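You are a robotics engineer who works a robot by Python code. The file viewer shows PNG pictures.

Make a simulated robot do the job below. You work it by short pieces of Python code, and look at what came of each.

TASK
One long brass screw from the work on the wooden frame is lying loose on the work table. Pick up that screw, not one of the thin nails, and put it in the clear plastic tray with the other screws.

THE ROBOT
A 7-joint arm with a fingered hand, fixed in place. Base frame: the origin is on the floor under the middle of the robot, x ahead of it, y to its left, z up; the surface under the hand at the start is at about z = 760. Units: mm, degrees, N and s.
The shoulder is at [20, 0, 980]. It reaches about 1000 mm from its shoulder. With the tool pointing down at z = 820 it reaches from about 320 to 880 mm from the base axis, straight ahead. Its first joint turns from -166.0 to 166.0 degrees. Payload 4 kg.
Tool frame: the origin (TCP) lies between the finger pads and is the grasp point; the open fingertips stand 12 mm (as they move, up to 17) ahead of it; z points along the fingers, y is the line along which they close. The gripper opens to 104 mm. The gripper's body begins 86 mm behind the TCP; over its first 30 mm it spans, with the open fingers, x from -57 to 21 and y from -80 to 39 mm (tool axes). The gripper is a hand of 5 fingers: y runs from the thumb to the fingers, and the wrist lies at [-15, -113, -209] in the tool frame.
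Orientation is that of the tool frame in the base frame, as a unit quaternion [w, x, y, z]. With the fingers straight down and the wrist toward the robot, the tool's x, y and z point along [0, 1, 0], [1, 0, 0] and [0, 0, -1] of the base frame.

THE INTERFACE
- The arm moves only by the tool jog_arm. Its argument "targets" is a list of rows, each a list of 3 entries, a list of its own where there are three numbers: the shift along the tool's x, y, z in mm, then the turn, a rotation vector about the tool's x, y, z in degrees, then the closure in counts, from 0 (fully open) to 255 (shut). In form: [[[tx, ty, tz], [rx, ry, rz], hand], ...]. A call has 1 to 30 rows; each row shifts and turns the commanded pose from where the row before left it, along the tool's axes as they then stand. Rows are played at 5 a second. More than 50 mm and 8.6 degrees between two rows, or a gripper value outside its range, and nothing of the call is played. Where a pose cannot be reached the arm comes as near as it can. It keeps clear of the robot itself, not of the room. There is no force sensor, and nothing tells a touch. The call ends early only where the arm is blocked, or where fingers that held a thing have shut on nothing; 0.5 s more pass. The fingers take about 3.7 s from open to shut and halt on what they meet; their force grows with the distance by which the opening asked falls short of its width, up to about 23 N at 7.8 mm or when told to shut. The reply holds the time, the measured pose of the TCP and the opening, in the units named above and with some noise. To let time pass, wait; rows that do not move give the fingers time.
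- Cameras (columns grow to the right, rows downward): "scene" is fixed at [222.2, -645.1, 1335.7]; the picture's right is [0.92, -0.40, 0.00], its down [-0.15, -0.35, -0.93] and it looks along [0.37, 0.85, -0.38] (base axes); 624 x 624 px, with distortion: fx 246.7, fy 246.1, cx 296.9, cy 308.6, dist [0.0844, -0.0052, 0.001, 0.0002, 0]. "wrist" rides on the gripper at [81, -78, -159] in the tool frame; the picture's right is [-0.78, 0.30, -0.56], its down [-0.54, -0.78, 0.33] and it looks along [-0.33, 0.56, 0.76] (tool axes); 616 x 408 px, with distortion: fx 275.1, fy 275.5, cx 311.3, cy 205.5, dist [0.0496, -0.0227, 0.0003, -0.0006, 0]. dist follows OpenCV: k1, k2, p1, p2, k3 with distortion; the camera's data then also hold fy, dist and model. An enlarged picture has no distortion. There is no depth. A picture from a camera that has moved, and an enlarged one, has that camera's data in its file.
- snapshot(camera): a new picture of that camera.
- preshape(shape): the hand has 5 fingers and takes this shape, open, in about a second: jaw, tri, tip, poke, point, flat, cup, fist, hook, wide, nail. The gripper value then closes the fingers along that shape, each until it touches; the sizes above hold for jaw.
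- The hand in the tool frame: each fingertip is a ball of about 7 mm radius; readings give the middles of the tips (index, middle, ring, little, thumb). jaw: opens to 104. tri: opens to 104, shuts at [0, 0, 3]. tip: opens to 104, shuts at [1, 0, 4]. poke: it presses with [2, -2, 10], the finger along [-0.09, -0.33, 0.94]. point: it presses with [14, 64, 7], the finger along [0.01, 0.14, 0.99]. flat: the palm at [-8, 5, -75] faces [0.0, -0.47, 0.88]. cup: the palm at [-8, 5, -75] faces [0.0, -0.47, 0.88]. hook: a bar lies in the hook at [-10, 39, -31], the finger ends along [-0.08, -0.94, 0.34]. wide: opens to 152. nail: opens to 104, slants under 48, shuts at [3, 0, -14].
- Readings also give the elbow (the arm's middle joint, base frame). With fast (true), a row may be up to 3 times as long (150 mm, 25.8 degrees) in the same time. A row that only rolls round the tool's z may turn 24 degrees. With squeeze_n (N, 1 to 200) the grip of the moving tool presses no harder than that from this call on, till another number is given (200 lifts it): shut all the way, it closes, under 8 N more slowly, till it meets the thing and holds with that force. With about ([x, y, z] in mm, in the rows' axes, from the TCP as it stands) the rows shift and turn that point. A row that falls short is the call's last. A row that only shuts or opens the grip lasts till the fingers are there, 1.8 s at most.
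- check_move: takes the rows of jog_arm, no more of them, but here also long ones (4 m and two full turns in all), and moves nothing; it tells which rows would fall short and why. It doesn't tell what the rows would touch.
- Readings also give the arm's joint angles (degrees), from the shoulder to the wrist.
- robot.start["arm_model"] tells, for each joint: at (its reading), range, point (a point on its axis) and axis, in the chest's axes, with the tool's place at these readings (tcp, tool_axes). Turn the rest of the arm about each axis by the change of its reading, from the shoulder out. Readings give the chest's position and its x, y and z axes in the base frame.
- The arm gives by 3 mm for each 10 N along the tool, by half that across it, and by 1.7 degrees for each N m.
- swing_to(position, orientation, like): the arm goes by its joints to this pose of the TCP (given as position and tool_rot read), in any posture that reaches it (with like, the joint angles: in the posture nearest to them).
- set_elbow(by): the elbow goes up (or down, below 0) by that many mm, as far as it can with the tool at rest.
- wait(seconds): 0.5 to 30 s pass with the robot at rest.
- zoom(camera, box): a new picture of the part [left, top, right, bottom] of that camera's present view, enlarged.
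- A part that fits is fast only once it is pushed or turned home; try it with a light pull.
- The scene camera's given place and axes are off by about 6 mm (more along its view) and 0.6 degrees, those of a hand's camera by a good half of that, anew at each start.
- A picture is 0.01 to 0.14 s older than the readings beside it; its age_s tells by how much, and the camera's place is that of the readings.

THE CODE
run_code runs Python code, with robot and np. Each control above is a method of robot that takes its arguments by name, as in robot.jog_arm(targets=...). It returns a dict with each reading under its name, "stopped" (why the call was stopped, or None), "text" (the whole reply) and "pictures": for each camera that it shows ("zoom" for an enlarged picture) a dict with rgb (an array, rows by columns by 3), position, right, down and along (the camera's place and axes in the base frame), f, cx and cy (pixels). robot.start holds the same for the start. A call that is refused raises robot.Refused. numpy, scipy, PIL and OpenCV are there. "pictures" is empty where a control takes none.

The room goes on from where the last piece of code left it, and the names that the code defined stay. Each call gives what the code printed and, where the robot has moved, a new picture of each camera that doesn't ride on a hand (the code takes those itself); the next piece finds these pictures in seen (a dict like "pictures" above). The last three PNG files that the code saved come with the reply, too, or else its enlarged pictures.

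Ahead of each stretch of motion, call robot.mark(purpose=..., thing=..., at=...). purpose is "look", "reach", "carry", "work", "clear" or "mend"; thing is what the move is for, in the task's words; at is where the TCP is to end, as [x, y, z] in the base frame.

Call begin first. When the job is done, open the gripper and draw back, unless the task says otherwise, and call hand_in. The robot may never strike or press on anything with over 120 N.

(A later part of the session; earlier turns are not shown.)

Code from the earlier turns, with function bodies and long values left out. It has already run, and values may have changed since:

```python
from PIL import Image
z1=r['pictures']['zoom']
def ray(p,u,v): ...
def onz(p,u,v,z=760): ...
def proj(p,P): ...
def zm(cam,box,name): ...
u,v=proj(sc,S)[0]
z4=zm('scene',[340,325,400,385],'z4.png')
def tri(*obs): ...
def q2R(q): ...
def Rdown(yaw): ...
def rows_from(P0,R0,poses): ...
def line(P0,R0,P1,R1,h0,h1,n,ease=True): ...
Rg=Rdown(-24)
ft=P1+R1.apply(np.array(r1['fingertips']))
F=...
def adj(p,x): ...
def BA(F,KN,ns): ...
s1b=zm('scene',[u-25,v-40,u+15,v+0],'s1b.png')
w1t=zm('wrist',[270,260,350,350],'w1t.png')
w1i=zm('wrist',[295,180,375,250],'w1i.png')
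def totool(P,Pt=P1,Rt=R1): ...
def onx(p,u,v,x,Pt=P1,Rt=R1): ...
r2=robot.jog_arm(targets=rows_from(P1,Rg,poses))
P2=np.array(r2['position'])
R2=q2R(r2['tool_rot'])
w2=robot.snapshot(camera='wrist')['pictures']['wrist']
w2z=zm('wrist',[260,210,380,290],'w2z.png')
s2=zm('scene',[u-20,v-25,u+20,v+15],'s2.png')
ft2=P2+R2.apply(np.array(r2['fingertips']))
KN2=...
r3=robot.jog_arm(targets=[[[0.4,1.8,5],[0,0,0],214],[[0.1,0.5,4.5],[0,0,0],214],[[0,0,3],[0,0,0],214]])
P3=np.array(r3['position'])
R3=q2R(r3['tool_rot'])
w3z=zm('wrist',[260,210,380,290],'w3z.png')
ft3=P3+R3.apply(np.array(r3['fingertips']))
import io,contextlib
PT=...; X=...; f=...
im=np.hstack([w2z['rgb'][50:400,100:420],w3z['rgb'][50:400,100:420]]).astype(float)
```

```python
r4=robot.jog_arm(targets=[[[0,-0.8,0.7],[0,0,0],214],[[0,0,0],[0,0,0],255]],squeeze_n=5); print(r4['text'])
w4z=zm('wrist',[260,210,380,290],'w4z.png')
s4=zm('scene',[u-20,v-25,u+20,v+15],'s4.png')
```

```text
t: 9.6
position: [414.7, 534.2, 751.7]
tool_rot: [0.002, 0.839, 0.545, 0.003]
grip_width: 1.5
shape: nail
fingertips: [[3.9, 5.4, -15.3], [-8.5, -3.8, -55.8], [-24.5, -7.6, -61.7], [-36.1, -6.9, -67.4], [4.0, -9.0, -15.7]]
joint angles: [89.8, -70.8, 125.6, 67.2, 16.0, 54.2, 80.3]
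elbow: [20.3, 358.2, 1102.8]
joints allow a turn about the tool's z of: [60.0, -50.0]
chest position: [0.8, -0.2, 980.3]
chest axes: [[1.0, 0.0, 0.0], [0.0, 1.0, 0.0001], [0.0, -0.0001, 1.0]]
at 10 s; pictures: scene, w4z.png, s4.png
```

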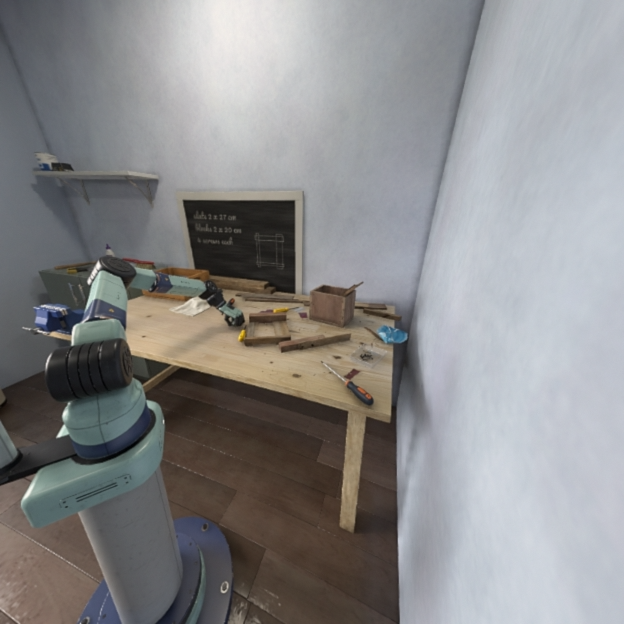

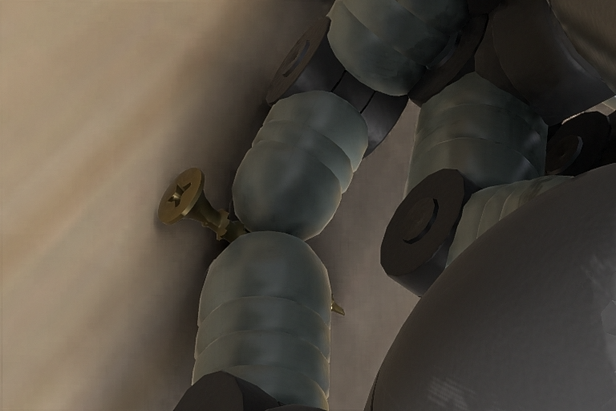

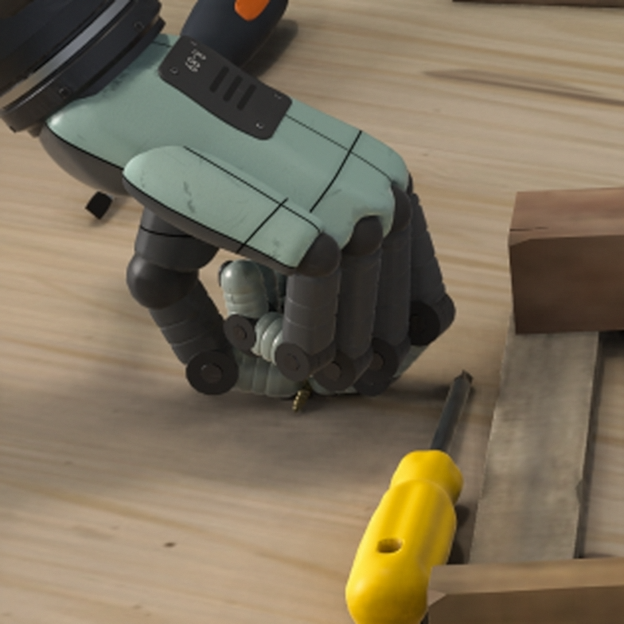

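```python
robot.mark(purpose='carry',thing='long brass screw',at=[838,28,775])
r5=robot.jog_arm(targets=[[[0,0,-8],[0,0,0],255]]*3); print(r5['text'])
w5z=zm('wrist',[260,210,380,290],'w5z.png')
s5=zm('scene',[u-20,v-25,u+20,v+15],'s5.png')
```

```text
t: 10.7
position: [412.2, 533.9, 776.3]
tool_rot: [0.001, 0.839, 0.545, 0.003]
grip_width: 0.5
shape: nail
fingertips: [[4.0, 5.0, -13.9], [-8.3, -3.1, -57.5], [-24.8, -4.6, -63.9], [-37.1, -6.4, -70.2], [4.0, -9.0, -15.7]]
joint angles: [89.4, -68.9, 124.6, 67.3, 15.8, 55.9, 79.1]
elbow: [14.8, 354.6, 1118.3]
joints allow a turn about the tool's z of: [70.0, -50.0]
chest position: [0.8, -0.1, 980.3]
chest axes: [[1.0, 0.0, 0.0], [0.0, 1.0, 0.0], [0.0, 0.0, 1.0]]
at 11 s; pictures: scene, w5z.png, s5.png
```

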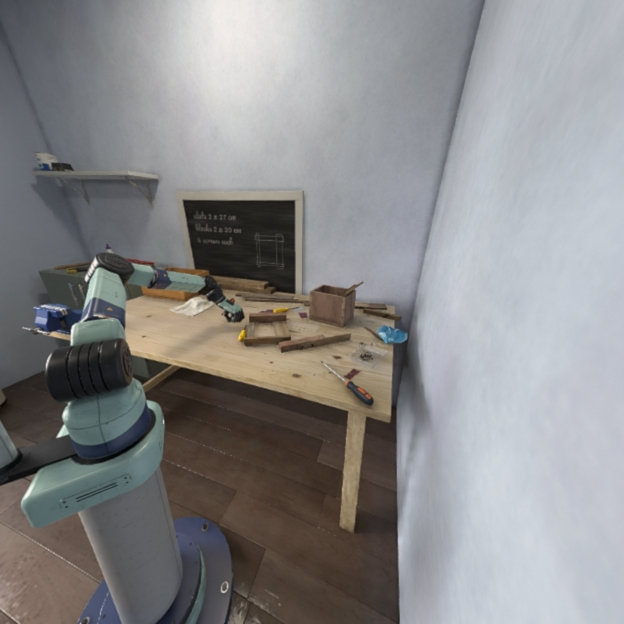

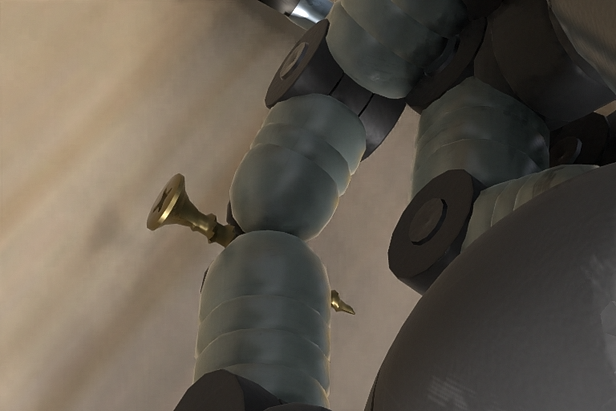

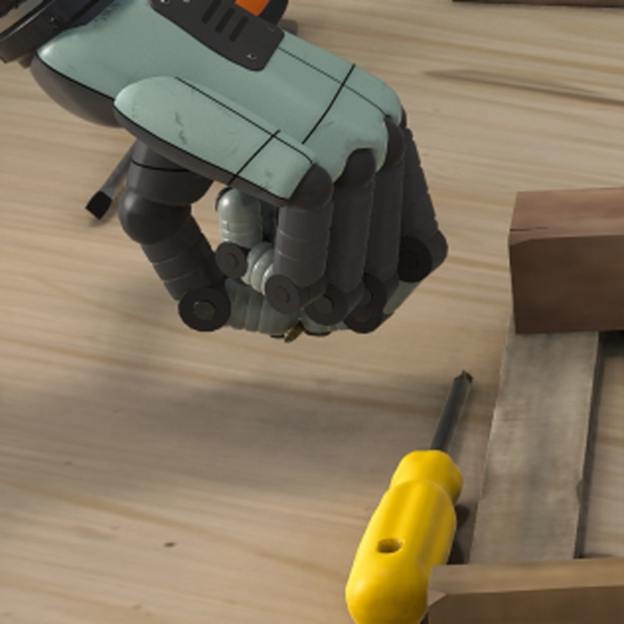

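```python
from scipy.interpolate import BSpline
P5=np.array(r5['position']);R5=q2R(r5['tool_rot'])
TC=np.mean([PT['tray'+k] for k in 'ABCD'],0);print(TC)
Rt=Rdown(24)
for n,p in {'brass1':[(250,267),(305,280)],'brass2':[(319,290),(255,285)],'blk':[(217,324),(232,342),(241,362),(300,364),(337,350),(330,316),(262,305)]}.items():
    print(n,[totool(onz(adj(z4,X),*q,764),TC,Rt).round(0)[:2].tolist() for q in p])
print('box',onz(adj(z1,X),407,251,760),onz(adj(z1,X),311,226,760))
Ph=np.array([TC[0],TC[1]+3,812])
cp=np.array([P5,P5+[0,0,55],P5+[10,-20,105],[630,270,890],Ph+[-25,25,65],Ph])
sp=BSpline([0,0,0,0,1/3,2/3,1,1,1,1],cp,3);tt=np.linspace(0,1,1000);pp=sp(tt);L=np.r_[0,np.cumsum(np.linalg.norm(np.diff(pp,axis=0),axis=1))]
n=28;vv=np.minimum(1,np.minimum(np.arange(2,n+2)/8,np.arange(n,0,-1)/7));ss=np.cumsum(vv)/vv.sum()
poses=[]
for s in ss:
    a=np.clip((s-.08)/.87,0,1);a=a*a*(3-2*a)
    poses.append((sp(np.interp(s*L[-1],L,tt)),Rdown(-24+48*a),255))
rows=rows_from(P5,Rg,poses)
print(np.array([p[0] for p in poses]).round(0).tolist(),max(np.linalg.norm(r[0]) for r in rows))
print(robot.check_move(targets=rows+[[[0,0,50],[0,0,0],255]])['text'])
```

```text
[840.79667907  29.00485157 781.58095887]
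brass1 [[37.0, 35.0], [16.0, 41.0]]
brass2 [[8.0, 38.0], [29.0, 24.0]]
blk [[26.0, -12.0], [16.0, -19.0], [7.0, -29.0], [-11.0, -15.0], [-17.0, 3.0], [-4.0, 23.0], [20.0, 12.0]]
box [901.38974733 297.68804122 760.        ] [794.88609028 460.7920971  760.        ]
[[412.0, 534.0, 785.0], [413.0, 533.0, 797.0], [414.0, 531.0, 813.0], [417.0, 526.0, 833.0], [427.0, 513.0, 852.0], [443.0, 493.0, 865.0], [463.0, 468.0, 873.0], [484.0, 443.0, 878.0], [505.0, 417.0, 881.0], [526.0, 392.0, 883.0], [548.0, 367.0, 885.0], [569.0, 342.0, 885.0], [591.0, 316.0, 886.0], [613.0, 291.0, 886.0], [634.0, 266.0, 885.0], [656.0, 241.0, 885.0], [678.0, 216.0, 884.0], [699.0, 191.0, 883.0], [721.0, 166.0, 880.0], [743.0, 141.0, 877.0], [764.0, 116.0, 872.0], [786.0, 92.0, 864.0], [804.0, 72.0, 855.0], [818.0, 56.0, 845.0], [828.0, 45.0, 834.0], [835.0, 38.0, 824.0], [839.0, 34.0, 816.0], [841.0, 32.0, 812.0]] 33.16641221175423
would fall short: row 28 (row 28: joint 1, 2 at its end (1 is at the shoulder); short by 7.0 mm and 0.0 degrees; another posture of the arm reaches the last pose)
fingertips at the last pose, as now bent (base frame): [[846.0, 39.0, 775.0], [844.0, 23.0, 818.0], [848.0, 8.0, 825.0], [852.0, -3.0, 831.0], [833.0, 32.0, 777.0]]
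at 11 s; pictures: scene
```

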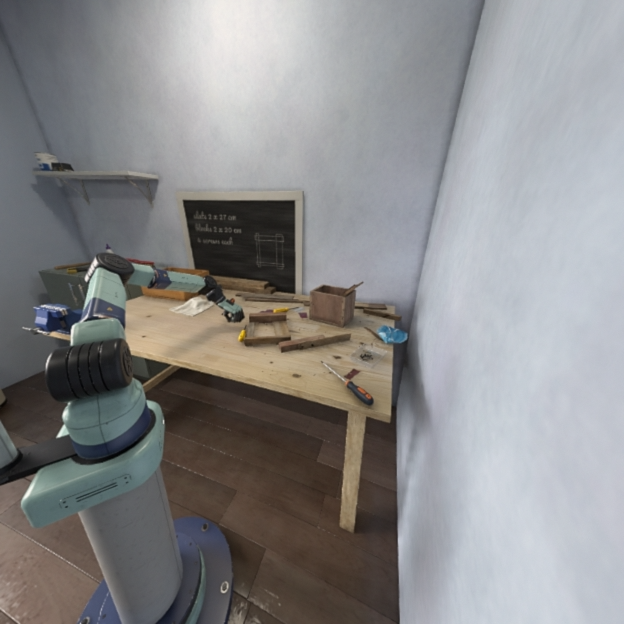

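```python
yaw=-10;Rt=Rdown(yaw)
Ph=np.array([TC[0]-3,TC[1]-1,812])
cp=np.array([P5,P5+[0,0,55],P5+[10,-20,105],[620,265,890],Ph+[-25,25,65],Ph])
sp=BSpline([0,0,0,0,1/3,2/3,1,1,1,1],cp,3);pp=sp(tt);L=np.r_[0,np.cumsum(np.linalg.norm(np.diff(pp,axis=0),axis=1))]
poses=[]
for s in ss:
    a=np.clip((s-.08)/.87,0,1);a=a*a*(3-2*a)
    poses.append((sp(np.interp(s*L[-1],L,tt)),Rdown(-24+(yaw+24)*a),255))
rows=rows_from(P5,Rg,poses)
print(robot.check_move(targets=rows+[[[0,0,55],[0,0,0],255],[[20,-60,-140],[0,0,0],255]])['text'])
for k in 'ABCD': print(k,totool(PT['tray'+k],Ph,Rt).round(0))
```

```text
every row is in reach
fingertips at the last pose, as now bent (base frame): [[790.0, 62.0, 910.0], [780.0, 50.0, 953.0], [775.0, 35.0, 960.0], [772.0, 23.0, 966.0], [776.0, 63.0, 912.0]]
A [77. 26. 30.]
B [-1. 83. 31.]
C [  5. -77.  30.]
D [-74. -21.  31.]
at 11 s; pictures: scene
```

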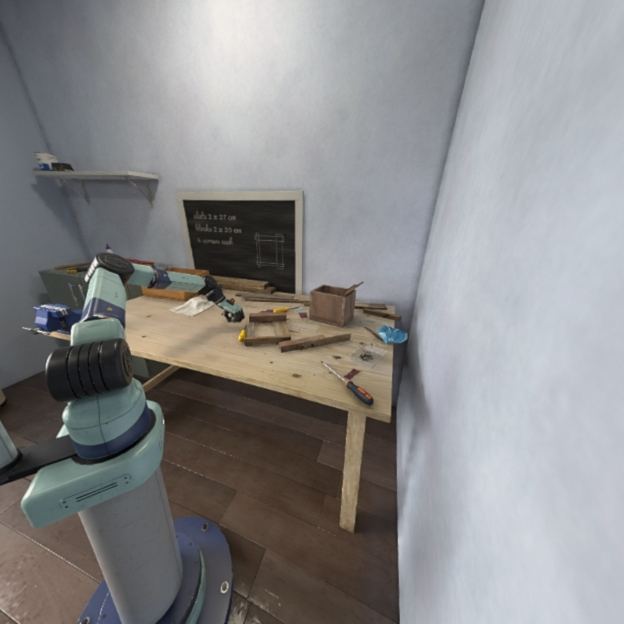

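```python
robot.mark(purpose='carry',thing='long brass screw',at=[838,28,767])
r6=robot.jog_arm(targets=rows); print(r6['text'])
P6=np.array(r6['position']);R6=q2R(r6['tool_rot'])
w6=robot.snapshot(camera='wrist')['pictures']['wrist']; Image.fromarray(w6['rgb']).save('w6.png')
w6z=zm('wrist',[170,170,410,350],'w6z.png')
s6=zm('scene',[330,310,400,380],'s6.png')
```

```text
t: 16.7
position: [839.7, 28.7, 811.0]
tool_rot: [0.0, 0.766, 0.642, 0.0]
grip_width: 0.0
shape: nail
fingertips: [[4.9, 3.9, -13.8], [-8.3, -3.1, -57.5], [-24.8, -4.6, -63.9], [-37.1, -6.4, -70.2], [4.0, -9.0, -15.7]]
joint angles: [160.2, -73.1, 127.1, 43.1, 54.4, 42.6, -5.6]
elbow: [361.9, 124.1, 1089.0]
joints allow a turn about the tool's z of: [40.0, -20.0]
chest position: [0.8, -0.1, 980.3]
chest axes: [[1.0, 0.0, 0.0], [0.0, 1.0, 0.0], [0.0, 0.0, 1.0]]
at 17 s; pictures: scene, w6.png, w6z.png, s6.png
```

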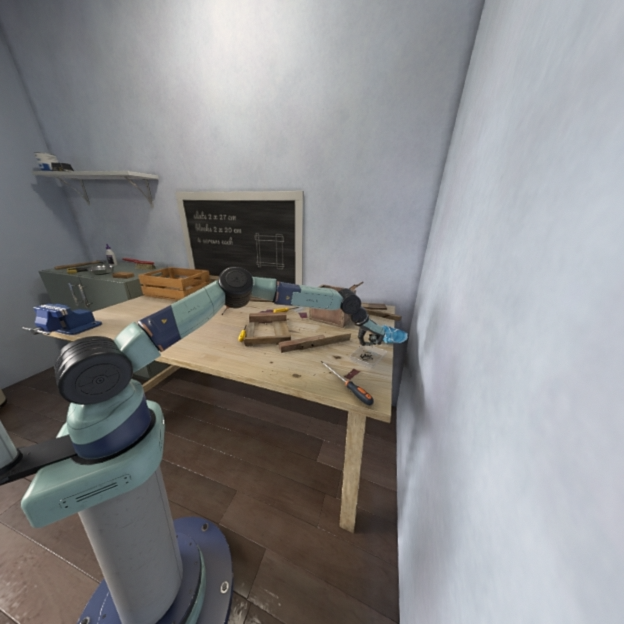

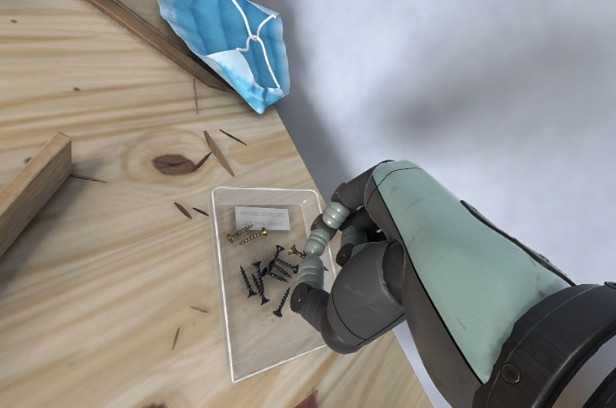

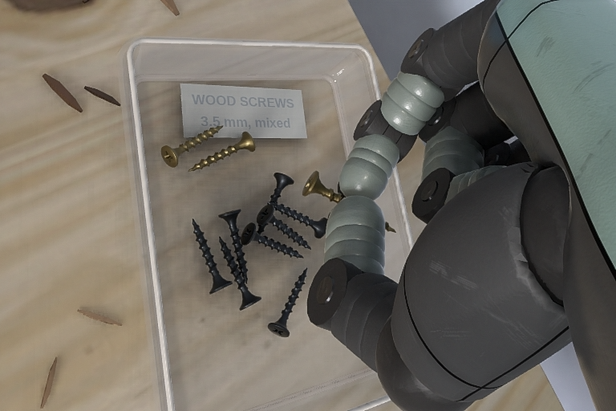

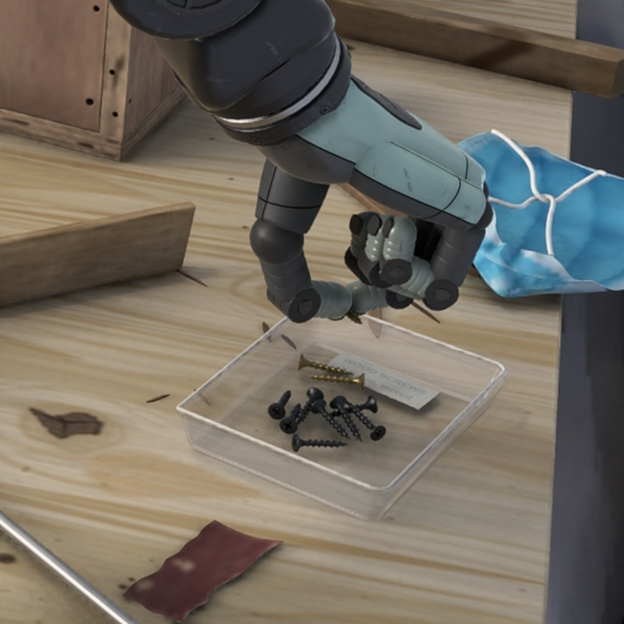

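```python
X0=X.copy();X0[13:37]=0
for p in (w6,w6z): p['cam']='w';p['st']=0
s6['cam']='s';s5['cam']='s'
for n_,a,b in [('A',(w6z,132,42),(z4,258,194)),('B',(w6z,366,47),(z4,487,274)),('C',(w6,233,382),(z4,103,321)),('blkhead',(w6z,278,329),(z4,241,362))]:
    P,e=tri((adj(a[0],X0),*a[1:]),(adj(b[0],X0),*b[1:]));print(n_,P,e,totool(P,P6,R6).round(1))
P,e=tri((adj(w6z,X0),427,190),(adj(s6,X0),441,296));print('knuckle',totool(P,P6,R6),e)
for xx in (-20,-36,-52): print(xx,onx(s6,441,296,xx,P6,R6),onx(s6,397,273,xx,P6,R6),'|',onx(s5,281,297,xx,P5,R5),onx(s5,325,302,xx,P5,R5),onx(s5,362,297,xx,P5,R5))
print('thumb IP',onx(s6,303,305,-7,P6,R6),'tip',onx(s6,338,301,4,P6,R6))
s6b=zm('scene',[350,322,391,363],'s6b.png')
```

```text
A [878.3  99.7 781.1] [0.6, 0.6] [76.7 25.6 29.9]
B [919.9  13.1 781.1] [0.0, 0.0] [-1.3 81.7 29.9]
C [762.7  46.8 781.4] [0.3, 0.3] [  4.4 -79.   29.6]
blkhead [807.9  19.6 767.2] [0.2, 0.2] [-14.5 -29.7  43.8]
knuckle [-19.98755696  20.71225644 -20.5       ] [9.7, 9.7]
-20 [-20.   29.5 -25.2] [-20.    6.3 -39.8] | [-20.    0.9 -29.8] [-20.   14.7 -27.9] [-20.   26.7 -29.6]
-36 [-36.   18.4 -35.8] [-36.   -4.3 -50.1] | [-36.    5.3 -37.2] [-36.   19.  -35.4] [-36.   30.8 -37.1]
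-52 [-52.    7.2 -46.4] [-52.  -14.9 -60.4] | [-52.    9.8 -44.7] [-52.   23.2 -42.9] [-52.   34.8 -44.5]
thumb IP [ -7.  -29.1 -21.7] tip [  4.   -5.4 -14.1]
at 17 s; pictures: s6b.png
```

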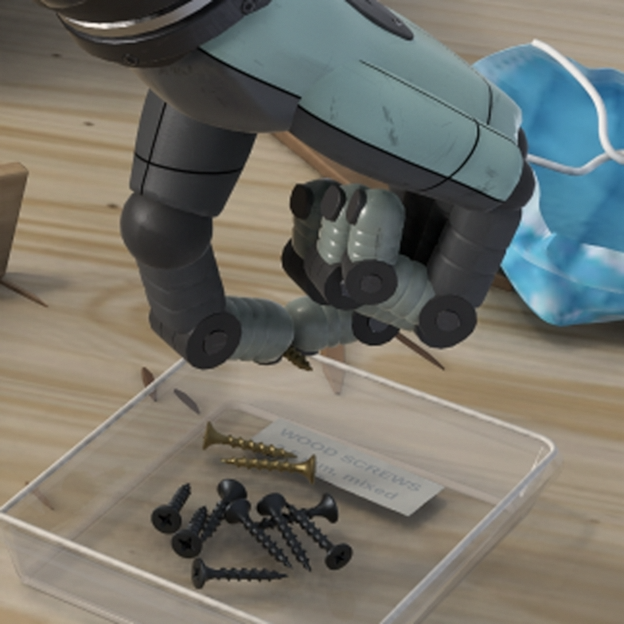

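```python
r7=robot.jog_arm(targets=[[[0,0,d],[0,0,0],255] for d in (8,13,12,7,3.5)]); print(r7['text'])
w7z=zm('wrist',[220,170,400,320],'w7z.png')
if r7['stopped'] is None and abs(r7['position'][2]-767.5)<4 and np.linalg.norm(np.array(r7['position'][:2])-P6[:2])<8:
    robot.mark(purpose='clear',thing='long brass screw',at=r7['position'])
    r8=robot.jog_arm(targets=[[[0,0,0],[0,0,0],214]]); print(r8['text'])
    w8z=zm('wrist',[220,170,400,320],'w8z.png')
    s8=zm('scene',[340,325,400,385],'s8.png')
```

```text
t: 18.3
position: [841.1, 27.0, 767.7]
tool_rot: [0.001, 0.766, 0.642, 0.001]
grip_width: 0.0
shape: nail
fingertips: [[3.7, 4.3, -13.7], [-8.3, -3.1, -57.5], [-24.8, -4.6, -63.9], [-37.1, -6.4, -70.2], [2.0, -9.0, -13.7]]
joint angles: [160.5, -76.5, 128.2, 43.3, 56.0, 39.1, -6.5]
elbow: [367.7, 122.5, 1069.3]
joints allow a turn about the tool's z of: [40.0, -30.0]
chest position: [0.8, -0.1, 980.3]
chest axes: [[1.0, 0.0, 0.0], [0.0, 1.0, 0.0], [0.0, 0.0, 1.0]]
t: 19.7
position: [841.0, 26.9, 767.8]
tool_rot: [0.001, 0.766, 0.642, 0.001]
grip_width: 17.2
shape: nail
fingertips: [[3.2, 16.0, -14.4], [-8.6, -4.0, -48.2], [-25.2, -7.6, -55.4], [-36.1, -8.9, -62.3], [3.2, -16.3, -14.7]]
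joint angles: [160.5, -76.4, 128.2, 43.3, 56.0, 39.1, -6.5]
elbow: [367.7, 122.5, 1069.3]
joints allow a turn about the tool's z of: [40.0, -30.0]
chest position: [0.8, -0.1, 980.3]
chest axes: [[1.0, 0.0, 0.0], [0.0, 1.0, 0.0], [0.0, 0.0, 1.0]]
at 20 s; pictures: scene, w7z.png, w8z.png, s8.png
```

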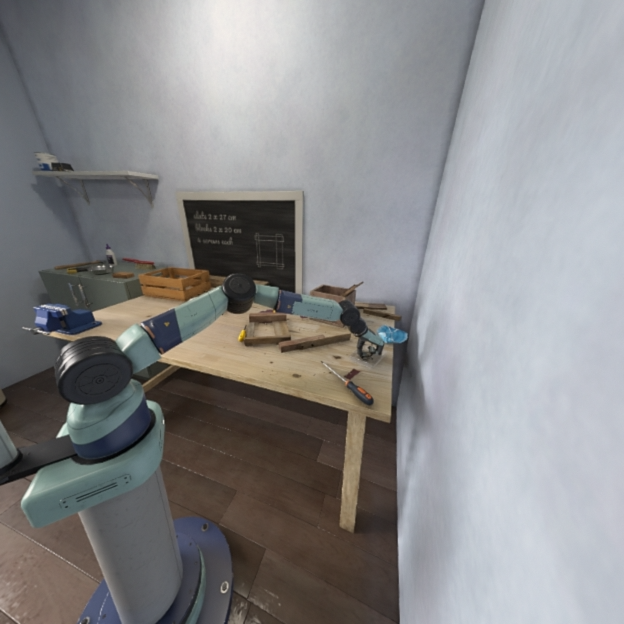

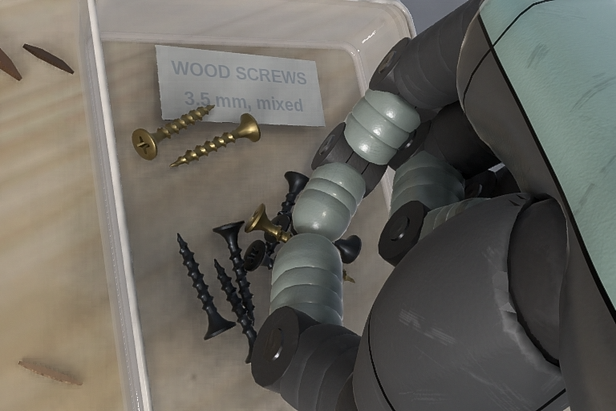

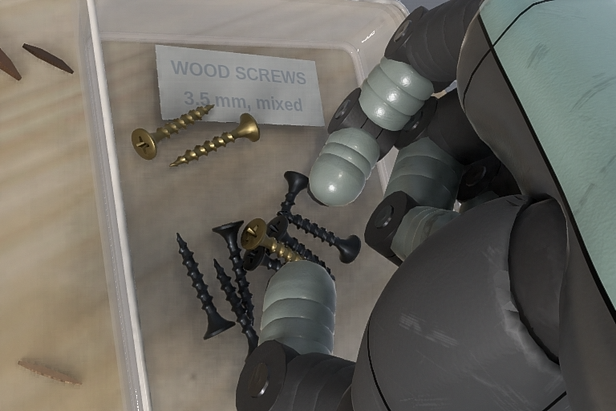

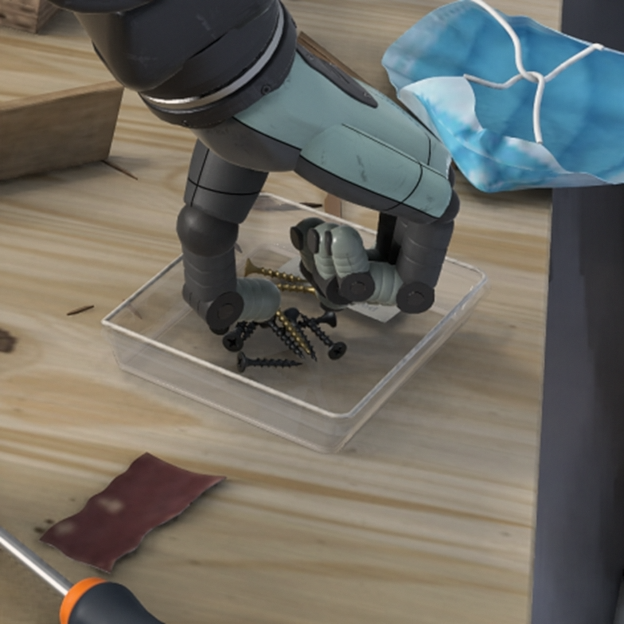

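```python
P8=np.array(r8['position'])
rows=[[[0,0,-10],[0,0,0],214],[[0,0,-20],[0,0,0],214],[[1,-3,-26],[0,0,0],200],[[3,-10,-28],[0,0,0],150],[[5,-15,-24],[0,0,0],100],[[5,-16,-17],[0,0,0],50],[[4,-11,-10],[0,0,0],0],[[2,-5,-5],[0,0,0],0]]
robot.mark(purpose='clear',thing='long brass screw',at=(P8+Rt.apply([20,-60,-140])).round(0).tolist())
r9=robot.jog_arm(targets=rows,squeeze_n=200); print(r9['text'])
s9=zm('scene',[340,325,400,385],'s9.png')
w9=zm('wrist',[150,130,350,290],'w9.png')
s10=zm('scene',[200,270,420,430],'s10.png')
```

```text
t: 21.9
position: [782.0, 60.7, 908.9]
tool_rot: [0.001, 0.766, 0.642, 0.001]
grip_width: 98.0
shape: nail
fingertips: [[0.0, 58.2, 1.5], [-8.7, -3.9, -47.5], [-25.2, -7.6, -55.4], [-36.1, -8.9, -62.3], [0.3, -59.0, 1.8]]
joint angles: [148.9, -61.3, 120.1, 57.8, 55.2, 46.5, -8.8]
elbow: [305.3, 172.2, 1159.7]
joints allow a turn about the tool's z of: [70.0, -60.0]
chest position: [0.8, -0.1, 980.3]
chest axes: [[1.0, 0.0, 0.0], [0.0, 1.0, 0.0], [0.0, 0.0, 1.0]]
at 22 s; pictures: scene, s9.png, w9.png, s10.png
```

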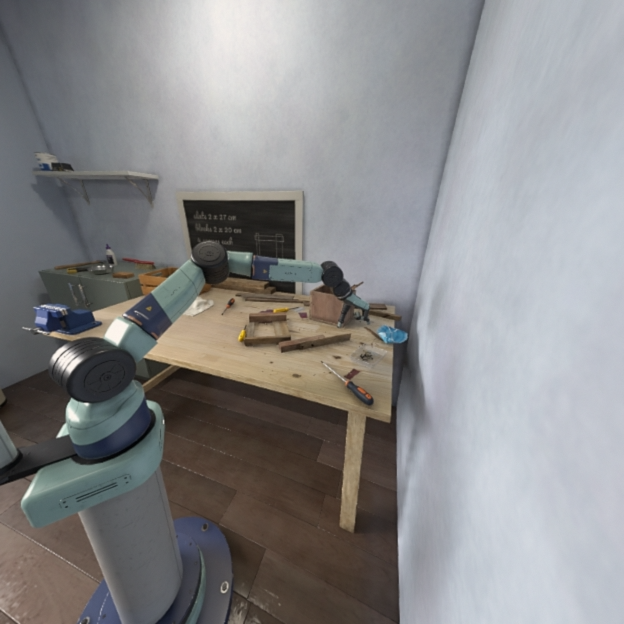

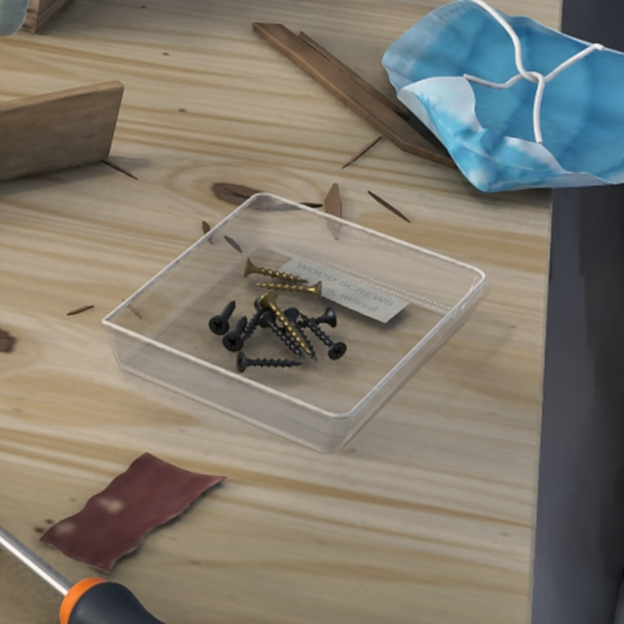

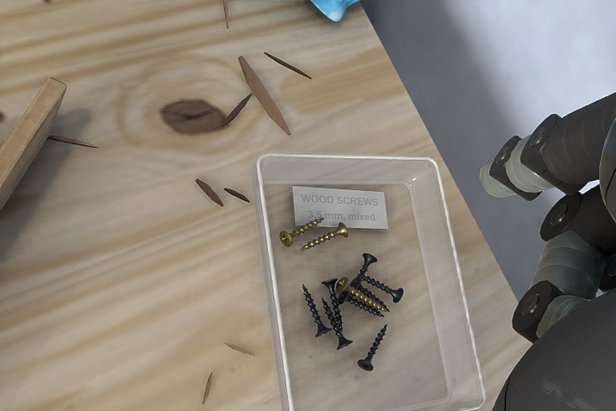

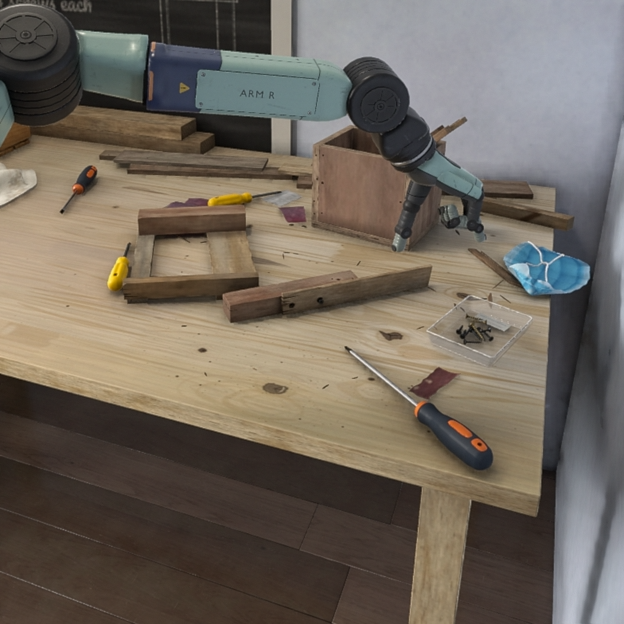

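Request:
hand_in()

```text
Handed in.
```

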